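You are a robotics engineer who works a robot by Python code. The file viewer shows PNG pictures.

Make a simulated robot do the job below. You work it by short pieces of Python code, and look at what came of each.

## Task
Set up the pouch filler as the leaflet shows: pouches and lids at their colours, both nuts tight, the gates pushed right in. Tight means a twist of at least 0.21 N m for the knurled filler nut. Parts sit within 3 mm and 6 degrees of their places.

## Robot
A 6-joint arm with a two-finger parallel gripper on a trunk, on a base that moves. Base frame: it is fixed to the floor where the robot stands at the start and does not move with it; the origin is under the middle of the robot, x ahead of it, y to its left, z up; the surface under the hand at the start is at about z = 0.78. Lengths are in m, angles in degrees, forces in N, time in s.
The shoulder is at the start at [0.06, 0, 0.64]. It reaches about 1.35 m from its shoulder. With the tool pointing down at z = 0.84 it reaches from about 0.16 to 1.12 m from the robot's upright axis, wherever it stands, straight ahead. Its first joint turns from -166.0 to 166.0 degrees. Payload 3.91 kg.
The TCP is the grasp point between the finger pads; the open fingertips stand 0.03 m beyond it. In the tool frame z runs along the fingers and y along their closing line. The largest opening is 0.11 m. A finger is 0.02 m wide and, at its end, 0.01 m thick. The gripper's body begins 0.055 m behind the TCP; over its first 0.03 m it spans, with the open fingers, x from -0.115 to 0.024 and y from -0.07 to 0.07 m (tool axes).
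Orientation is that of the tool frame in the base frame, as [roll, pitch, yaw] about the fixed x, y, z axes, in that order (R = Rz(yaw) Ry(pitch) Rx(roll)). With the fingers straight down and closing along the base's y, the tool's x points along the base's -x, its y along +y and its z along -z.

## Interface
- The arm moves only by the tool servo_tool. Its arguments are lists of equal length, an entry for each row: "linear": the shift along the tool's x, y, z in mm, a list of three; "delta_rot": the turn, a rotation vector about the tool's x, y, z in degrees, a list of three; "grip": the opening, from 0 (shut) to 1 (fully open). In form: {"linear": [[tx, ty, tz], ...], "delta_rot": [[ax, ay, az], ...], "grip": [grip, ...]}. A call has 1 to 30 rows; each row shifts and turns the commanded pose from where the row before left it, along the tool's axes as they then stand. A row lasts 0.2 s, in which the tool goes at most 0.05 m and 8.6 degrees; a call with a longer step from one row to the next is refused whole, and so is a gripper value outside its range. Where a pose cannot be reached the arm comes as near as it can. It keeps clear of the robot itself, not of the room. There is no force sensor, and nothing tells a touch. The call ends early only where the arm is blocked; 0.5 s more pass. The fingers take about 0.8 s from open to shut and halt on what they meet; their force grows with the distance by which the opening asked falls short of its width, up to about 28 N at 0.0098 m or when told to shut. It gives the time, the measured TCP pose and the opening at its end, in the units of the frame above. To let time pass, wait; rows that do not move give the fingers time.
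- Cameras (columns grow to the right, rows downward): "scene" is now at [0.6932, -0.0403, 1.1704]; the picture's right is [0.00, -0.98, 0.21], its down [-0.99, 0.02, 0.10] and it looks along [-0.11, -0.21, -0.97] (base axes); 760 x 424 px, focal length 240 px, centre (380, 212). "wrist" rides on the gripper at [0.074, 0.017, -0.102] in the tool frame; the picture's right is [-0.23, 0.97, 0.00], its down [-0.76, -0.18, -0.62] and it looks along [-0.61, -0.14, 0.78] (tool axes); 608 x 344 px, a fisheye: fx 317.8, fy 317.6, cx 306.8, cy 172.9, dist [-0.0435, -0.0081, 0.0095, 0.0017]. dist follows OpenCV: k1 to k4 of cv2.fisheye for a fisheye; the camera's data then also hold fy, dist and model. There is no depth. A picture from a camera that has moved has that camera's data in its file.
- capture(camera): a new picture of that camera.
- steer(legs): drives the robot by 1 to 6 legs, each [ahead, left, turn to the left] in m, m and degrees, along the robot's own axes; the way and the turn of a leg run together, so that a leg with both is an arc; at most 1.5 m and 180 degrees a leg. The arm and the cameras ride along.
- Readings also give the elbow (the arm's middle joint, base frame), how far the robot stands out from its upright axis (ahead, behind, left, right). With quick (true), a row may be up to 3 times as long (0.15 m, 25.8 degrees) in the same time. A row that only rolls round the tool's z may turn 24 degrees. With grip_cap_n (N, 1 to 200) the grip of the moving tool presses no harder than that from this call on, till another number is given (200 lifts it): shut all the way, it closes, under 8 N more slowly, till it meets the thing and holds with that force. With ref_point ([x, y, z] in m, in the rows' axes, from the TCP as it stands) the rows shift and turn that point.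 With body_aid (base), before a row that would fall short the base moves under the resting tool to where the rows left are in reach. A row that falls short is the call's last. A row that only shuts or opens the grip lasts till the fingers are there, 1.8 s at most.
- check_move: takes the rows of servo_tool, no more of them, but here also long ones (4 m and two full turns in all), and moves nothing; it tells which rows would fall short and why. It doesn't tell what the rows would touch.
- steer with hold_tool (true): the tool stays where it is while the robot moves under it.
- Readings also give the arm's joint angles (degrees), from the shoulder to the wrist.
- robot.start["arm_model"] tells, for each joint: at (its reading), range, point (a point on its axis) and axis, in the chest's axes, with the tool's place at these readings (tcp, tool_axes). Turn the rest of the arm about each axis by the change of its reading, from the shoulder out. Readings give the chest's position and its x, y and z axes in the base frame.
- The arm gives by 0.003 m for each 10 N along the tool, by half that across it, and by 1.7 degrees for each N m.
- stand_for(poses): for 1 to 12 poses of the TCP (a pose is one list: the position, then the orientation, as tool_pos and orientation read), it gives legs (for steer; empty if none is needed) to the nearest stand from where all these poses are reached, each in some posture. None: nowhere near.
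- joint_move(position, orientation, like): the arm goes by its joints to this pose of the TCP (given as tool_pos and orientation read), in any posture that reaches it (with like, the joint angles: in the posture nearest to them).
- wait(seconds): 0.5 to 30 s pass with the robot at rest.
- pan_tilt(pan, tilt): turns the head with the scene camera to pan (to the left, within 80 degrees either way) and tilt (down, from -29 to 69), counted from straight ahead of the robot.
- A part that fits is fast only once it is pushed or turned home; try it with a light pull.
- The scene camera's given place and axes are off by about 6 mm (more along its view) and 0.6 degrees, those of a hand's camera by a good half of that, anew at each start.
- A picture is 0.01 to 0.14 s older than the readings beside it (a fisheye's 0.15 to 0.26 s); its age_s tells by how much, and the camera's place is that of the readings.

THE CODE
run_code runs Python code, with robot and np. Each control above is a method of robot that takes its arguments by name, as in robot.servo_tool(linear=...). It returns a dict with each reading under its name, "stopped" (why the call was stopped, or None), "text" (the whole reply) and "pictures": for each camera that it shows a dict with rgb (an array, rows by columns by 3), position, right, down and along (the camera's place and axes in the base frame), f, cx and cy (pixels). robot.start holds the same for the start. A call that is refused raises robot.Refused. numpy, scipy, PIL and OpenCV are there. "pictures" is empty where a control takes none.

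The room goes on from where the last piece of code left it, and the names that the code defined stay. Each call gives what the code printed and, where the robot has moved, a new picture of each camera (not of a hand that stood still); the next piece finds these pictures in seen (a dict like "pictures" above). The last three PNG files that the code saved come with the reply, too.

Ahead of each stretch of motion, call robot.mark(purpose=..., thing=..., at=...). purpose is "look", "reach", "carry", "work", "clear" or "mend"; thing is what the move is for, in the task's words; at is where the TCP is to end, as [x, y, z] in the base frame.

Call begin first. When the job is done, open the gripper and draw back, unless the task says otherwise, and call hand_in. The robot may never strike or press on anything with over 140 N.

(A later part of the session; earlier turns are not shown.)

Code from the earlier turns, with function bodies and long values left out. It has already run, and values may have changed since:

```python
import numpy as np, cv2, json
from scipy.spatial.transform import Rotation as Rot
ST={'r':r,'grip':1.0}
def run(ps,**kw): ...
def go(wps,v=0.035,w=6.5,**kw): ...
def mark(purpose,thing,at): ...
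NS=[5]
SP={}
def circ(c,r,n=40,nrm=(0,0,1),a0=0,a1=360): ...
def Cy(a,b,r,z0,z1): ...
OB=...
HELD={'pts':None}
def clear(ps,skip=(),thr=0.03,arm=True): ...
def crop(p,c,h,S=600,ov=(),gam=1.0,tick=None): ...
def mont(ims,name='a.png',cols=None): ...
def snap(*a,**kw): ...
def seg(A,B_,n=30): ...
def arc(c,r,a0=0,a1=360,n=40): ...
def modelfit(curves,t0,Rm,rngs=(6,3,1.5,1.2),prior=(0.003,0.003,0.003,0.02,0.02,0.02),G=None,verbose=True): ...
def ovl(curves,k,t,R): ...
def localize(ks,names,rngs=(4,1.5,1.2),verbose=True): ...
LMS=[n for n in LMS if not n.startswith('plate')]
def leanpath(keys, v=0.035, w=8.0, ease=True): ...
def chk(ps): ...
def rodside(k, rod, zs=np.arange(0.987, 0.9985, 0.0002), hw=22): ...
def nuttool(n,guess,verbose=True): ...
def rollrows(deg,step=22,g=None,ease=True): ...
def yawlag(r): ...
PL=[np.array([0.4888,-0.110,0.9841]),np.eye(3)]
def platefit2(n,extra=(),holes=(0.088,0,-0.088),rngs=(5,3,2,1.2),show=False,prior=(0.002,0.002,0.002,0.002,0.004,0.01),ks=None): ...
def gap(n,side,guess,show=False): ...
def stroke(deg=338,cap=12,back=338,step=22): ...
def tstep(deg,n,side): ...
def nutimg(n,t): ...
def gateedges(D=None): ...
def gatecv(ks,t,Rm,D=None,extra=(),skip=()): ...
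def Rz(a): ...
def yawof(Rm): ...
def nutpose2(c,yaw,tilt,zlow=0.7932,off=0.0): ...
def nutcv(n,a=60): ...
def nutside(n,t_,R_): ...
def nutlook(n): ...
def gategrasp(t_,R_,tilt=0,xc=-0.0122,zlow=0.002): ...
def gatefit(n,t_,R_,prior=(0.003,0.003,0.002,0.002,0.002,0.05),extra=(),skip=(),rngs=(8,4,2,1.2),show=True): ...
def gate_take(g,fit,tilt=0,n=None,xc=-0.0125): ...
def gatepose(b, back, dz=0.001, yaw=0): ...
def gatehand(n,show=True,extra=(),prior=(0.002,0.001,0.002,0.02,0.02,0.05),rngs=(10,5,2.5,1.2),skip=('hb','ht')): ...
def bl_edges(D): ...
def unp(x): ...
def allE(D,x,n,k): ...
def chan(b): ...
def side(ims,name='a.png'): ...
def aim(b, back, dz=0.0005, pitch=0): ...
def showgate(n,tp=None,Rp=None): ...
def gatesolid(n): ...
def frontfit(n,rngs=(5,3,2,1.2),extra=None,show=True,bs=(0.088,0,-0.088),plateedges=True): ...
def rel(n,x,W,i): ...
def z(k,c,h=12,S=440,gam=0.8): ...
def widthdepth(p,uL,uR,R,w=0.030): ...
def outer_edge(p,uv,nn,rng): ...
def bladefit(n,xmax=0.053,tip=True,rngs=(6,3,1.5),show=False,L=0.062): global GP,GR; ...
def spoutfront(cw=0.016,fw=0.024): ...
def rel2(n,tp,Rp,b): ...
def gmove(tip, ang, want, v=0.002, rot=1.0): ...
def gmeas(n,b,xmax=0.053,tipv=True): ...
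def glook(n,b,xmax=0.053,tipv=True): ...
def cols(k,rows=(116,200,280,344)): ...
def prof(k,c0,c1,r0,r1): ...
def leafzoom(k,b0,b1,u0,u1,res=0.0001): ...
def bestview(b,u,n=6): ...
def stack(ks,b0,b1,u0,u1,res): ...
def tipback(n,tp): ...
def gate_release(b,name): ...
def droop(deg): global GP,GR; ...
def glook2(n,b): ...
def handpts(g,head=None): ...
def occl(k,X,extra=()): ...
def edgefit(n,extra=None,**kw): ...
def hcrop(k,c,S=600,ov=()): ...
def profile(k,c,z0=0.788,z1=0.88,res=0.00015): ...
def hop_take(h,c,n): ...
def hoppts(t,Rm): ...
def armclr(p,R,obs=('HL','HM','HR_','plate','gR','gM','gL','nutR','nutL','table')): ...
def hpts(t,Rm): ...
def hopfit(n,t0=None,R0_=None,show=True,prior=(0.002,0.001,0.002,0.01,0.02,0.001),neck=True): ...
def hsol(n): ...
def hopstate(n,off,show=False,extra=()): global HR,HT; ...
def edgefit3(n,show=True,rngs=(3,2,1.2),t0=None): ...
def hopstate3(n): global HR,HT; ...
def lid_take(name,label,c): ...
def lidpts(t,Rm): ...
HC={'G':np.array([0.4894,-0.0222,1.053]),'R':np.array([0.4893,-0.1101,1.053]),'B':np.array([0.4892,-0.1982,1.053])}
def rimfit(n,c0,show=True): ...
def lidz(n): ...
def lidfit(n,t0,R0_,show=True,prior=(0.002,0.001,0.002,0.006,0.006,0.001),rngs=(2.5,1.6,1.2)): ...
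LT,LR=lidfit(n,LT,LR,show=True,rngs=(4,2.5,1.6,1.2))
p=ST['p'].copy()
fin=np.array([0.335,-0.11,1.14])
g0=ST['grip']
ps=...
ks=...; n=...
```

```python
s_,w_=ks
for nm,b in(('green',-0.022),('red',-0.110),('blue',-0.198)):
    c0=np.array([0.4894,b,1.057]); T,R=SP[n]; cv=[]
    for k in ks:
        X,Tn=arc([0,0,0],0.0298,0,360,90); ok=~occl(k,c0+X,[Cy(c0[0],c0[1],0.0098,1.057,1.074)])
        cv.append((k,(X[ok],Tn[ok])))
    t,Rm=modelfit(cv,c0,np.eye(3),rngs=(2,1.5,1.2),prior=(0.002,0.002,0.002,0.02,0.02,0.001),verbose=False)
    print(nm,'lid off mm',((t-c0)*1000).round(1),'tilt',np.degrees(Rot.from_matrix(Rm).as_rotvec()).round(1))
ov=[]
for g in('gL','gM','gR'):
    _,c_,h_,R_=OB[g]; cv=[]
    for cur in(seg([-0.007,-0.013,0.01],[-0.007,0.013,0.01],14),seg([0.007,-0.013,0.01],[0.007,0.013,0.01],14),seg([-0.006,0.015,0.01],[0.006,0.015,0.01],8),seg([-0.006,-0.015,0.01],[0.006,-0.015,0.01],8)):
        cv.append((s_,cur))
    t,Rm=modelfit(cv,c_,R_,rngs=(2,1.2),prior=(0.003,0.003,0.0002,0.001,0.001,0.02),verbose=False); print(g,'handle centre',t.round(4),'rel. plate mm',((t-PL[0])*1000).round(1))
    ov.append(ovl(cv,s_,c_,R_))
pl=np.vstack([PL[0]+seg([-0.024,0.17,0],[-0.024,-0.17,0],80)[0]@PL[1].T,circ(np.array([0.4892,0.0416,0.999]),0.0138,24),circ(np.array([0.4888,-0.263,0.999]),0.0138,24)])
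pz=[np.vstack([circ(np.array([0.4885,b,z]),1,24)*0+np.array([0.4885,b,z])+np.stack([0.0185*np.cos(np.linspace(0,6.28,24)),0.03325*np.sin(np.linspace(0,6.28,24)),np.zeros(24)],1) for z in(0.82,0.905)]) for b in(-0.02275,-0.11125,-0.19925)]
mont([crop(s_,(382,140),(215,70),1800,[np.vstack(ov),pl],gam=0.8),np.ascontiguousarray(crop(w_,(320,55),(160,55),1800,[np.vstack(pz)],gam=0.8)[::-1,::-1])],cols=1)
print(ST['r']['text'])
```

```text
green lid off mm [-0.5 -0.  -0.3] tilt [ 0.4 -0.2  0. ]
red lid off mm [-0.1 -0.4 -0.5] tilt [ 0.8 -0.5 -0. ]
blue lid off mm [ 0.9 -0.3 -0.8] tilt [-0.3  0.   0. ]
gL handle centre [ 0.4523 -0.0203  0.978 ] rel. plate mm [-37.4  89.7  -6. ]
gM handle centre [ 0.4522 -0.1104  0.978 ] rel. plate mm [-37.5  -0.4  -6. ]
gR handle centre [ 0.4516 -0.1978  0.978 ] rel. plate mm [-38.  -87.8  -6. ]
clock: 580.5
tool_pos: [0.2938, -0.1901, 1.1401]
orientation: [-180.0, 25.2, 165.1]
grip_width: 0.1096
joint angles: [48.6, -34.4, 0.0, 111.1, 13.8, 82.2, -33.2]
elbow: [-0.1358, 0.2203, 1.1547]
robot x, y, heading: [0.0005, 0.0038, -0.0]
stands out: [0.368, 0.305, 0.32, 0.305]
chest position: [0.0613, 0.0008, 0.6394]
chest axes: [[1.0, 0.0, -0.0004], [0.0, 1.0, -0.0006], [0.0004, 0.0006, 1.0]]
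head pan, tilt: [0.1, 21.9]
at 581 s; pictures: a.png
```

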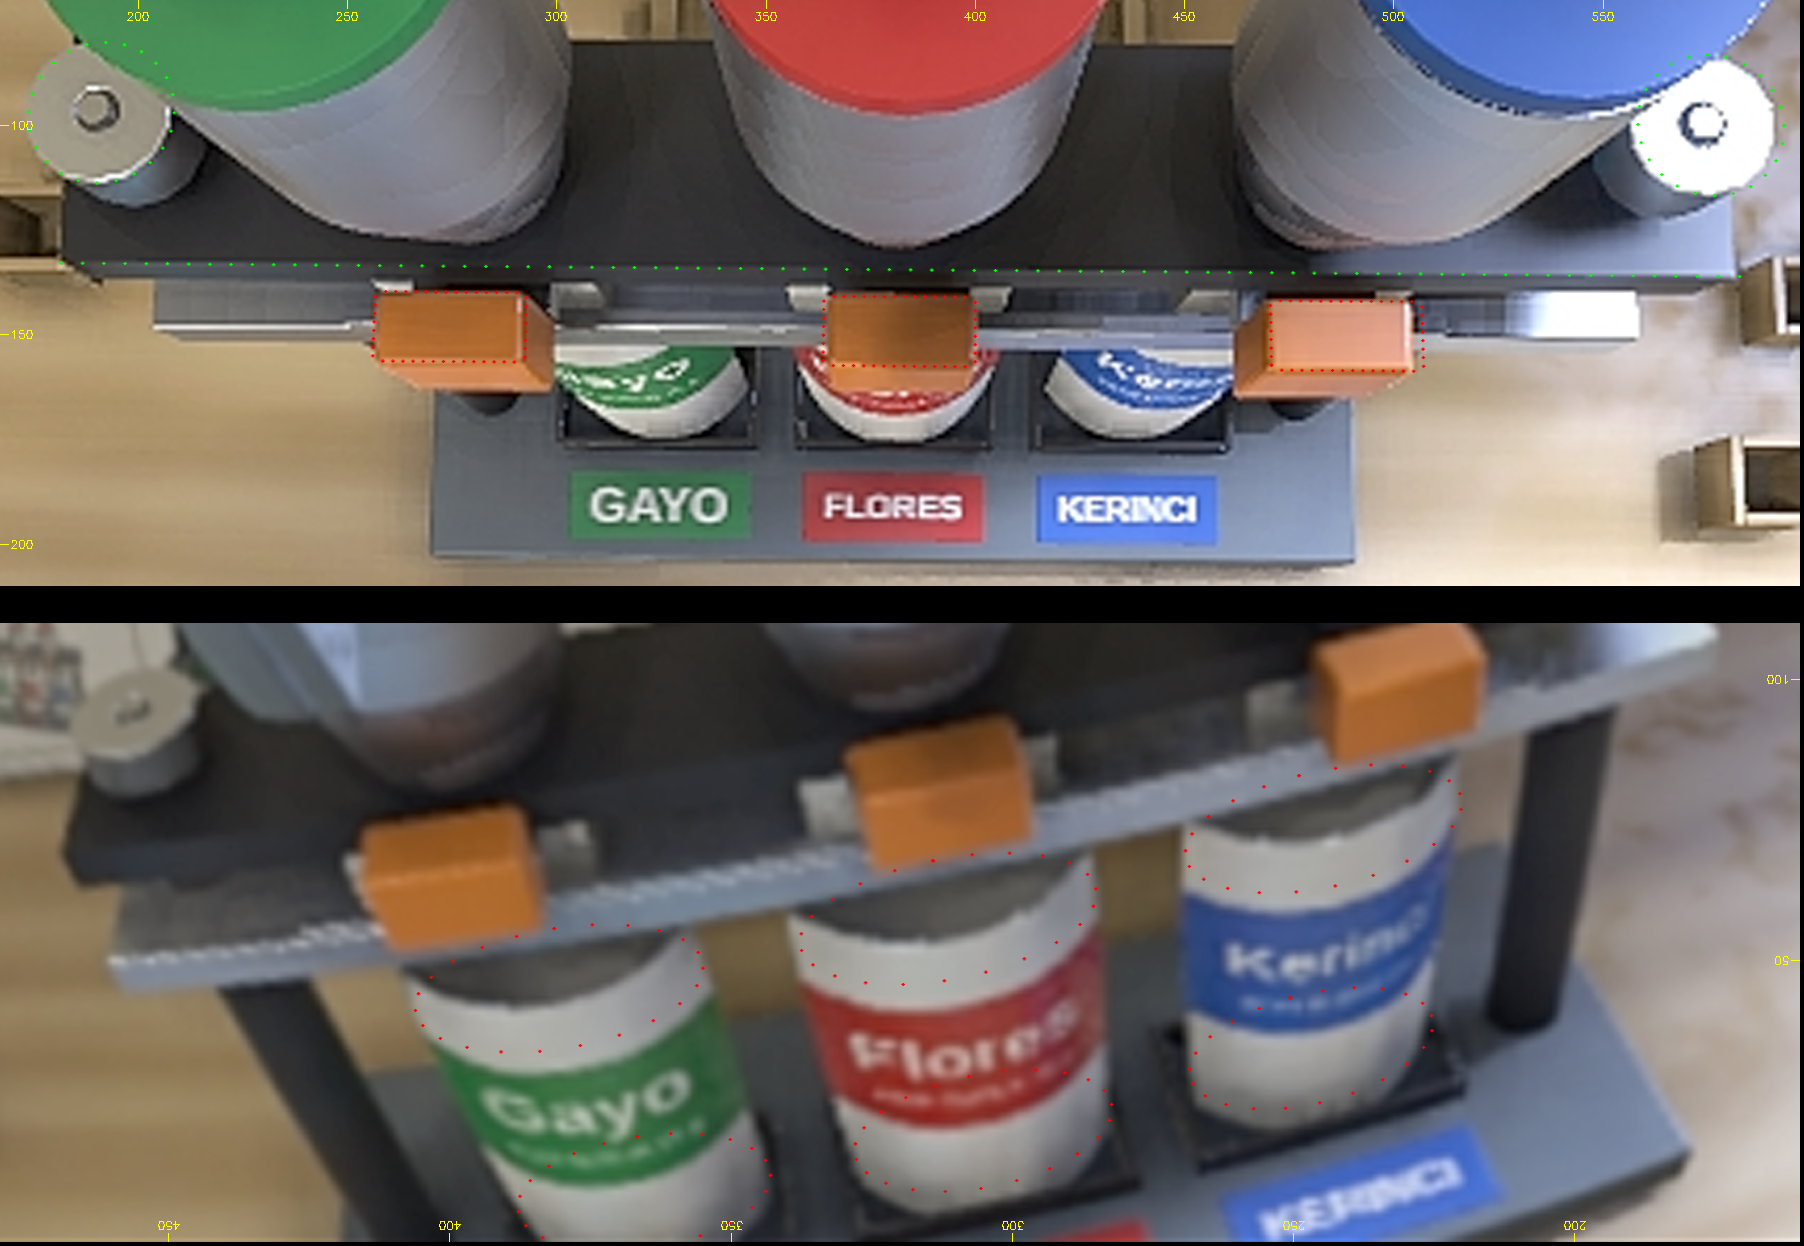

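Request:
hand_in()

```text
Handed in.
```

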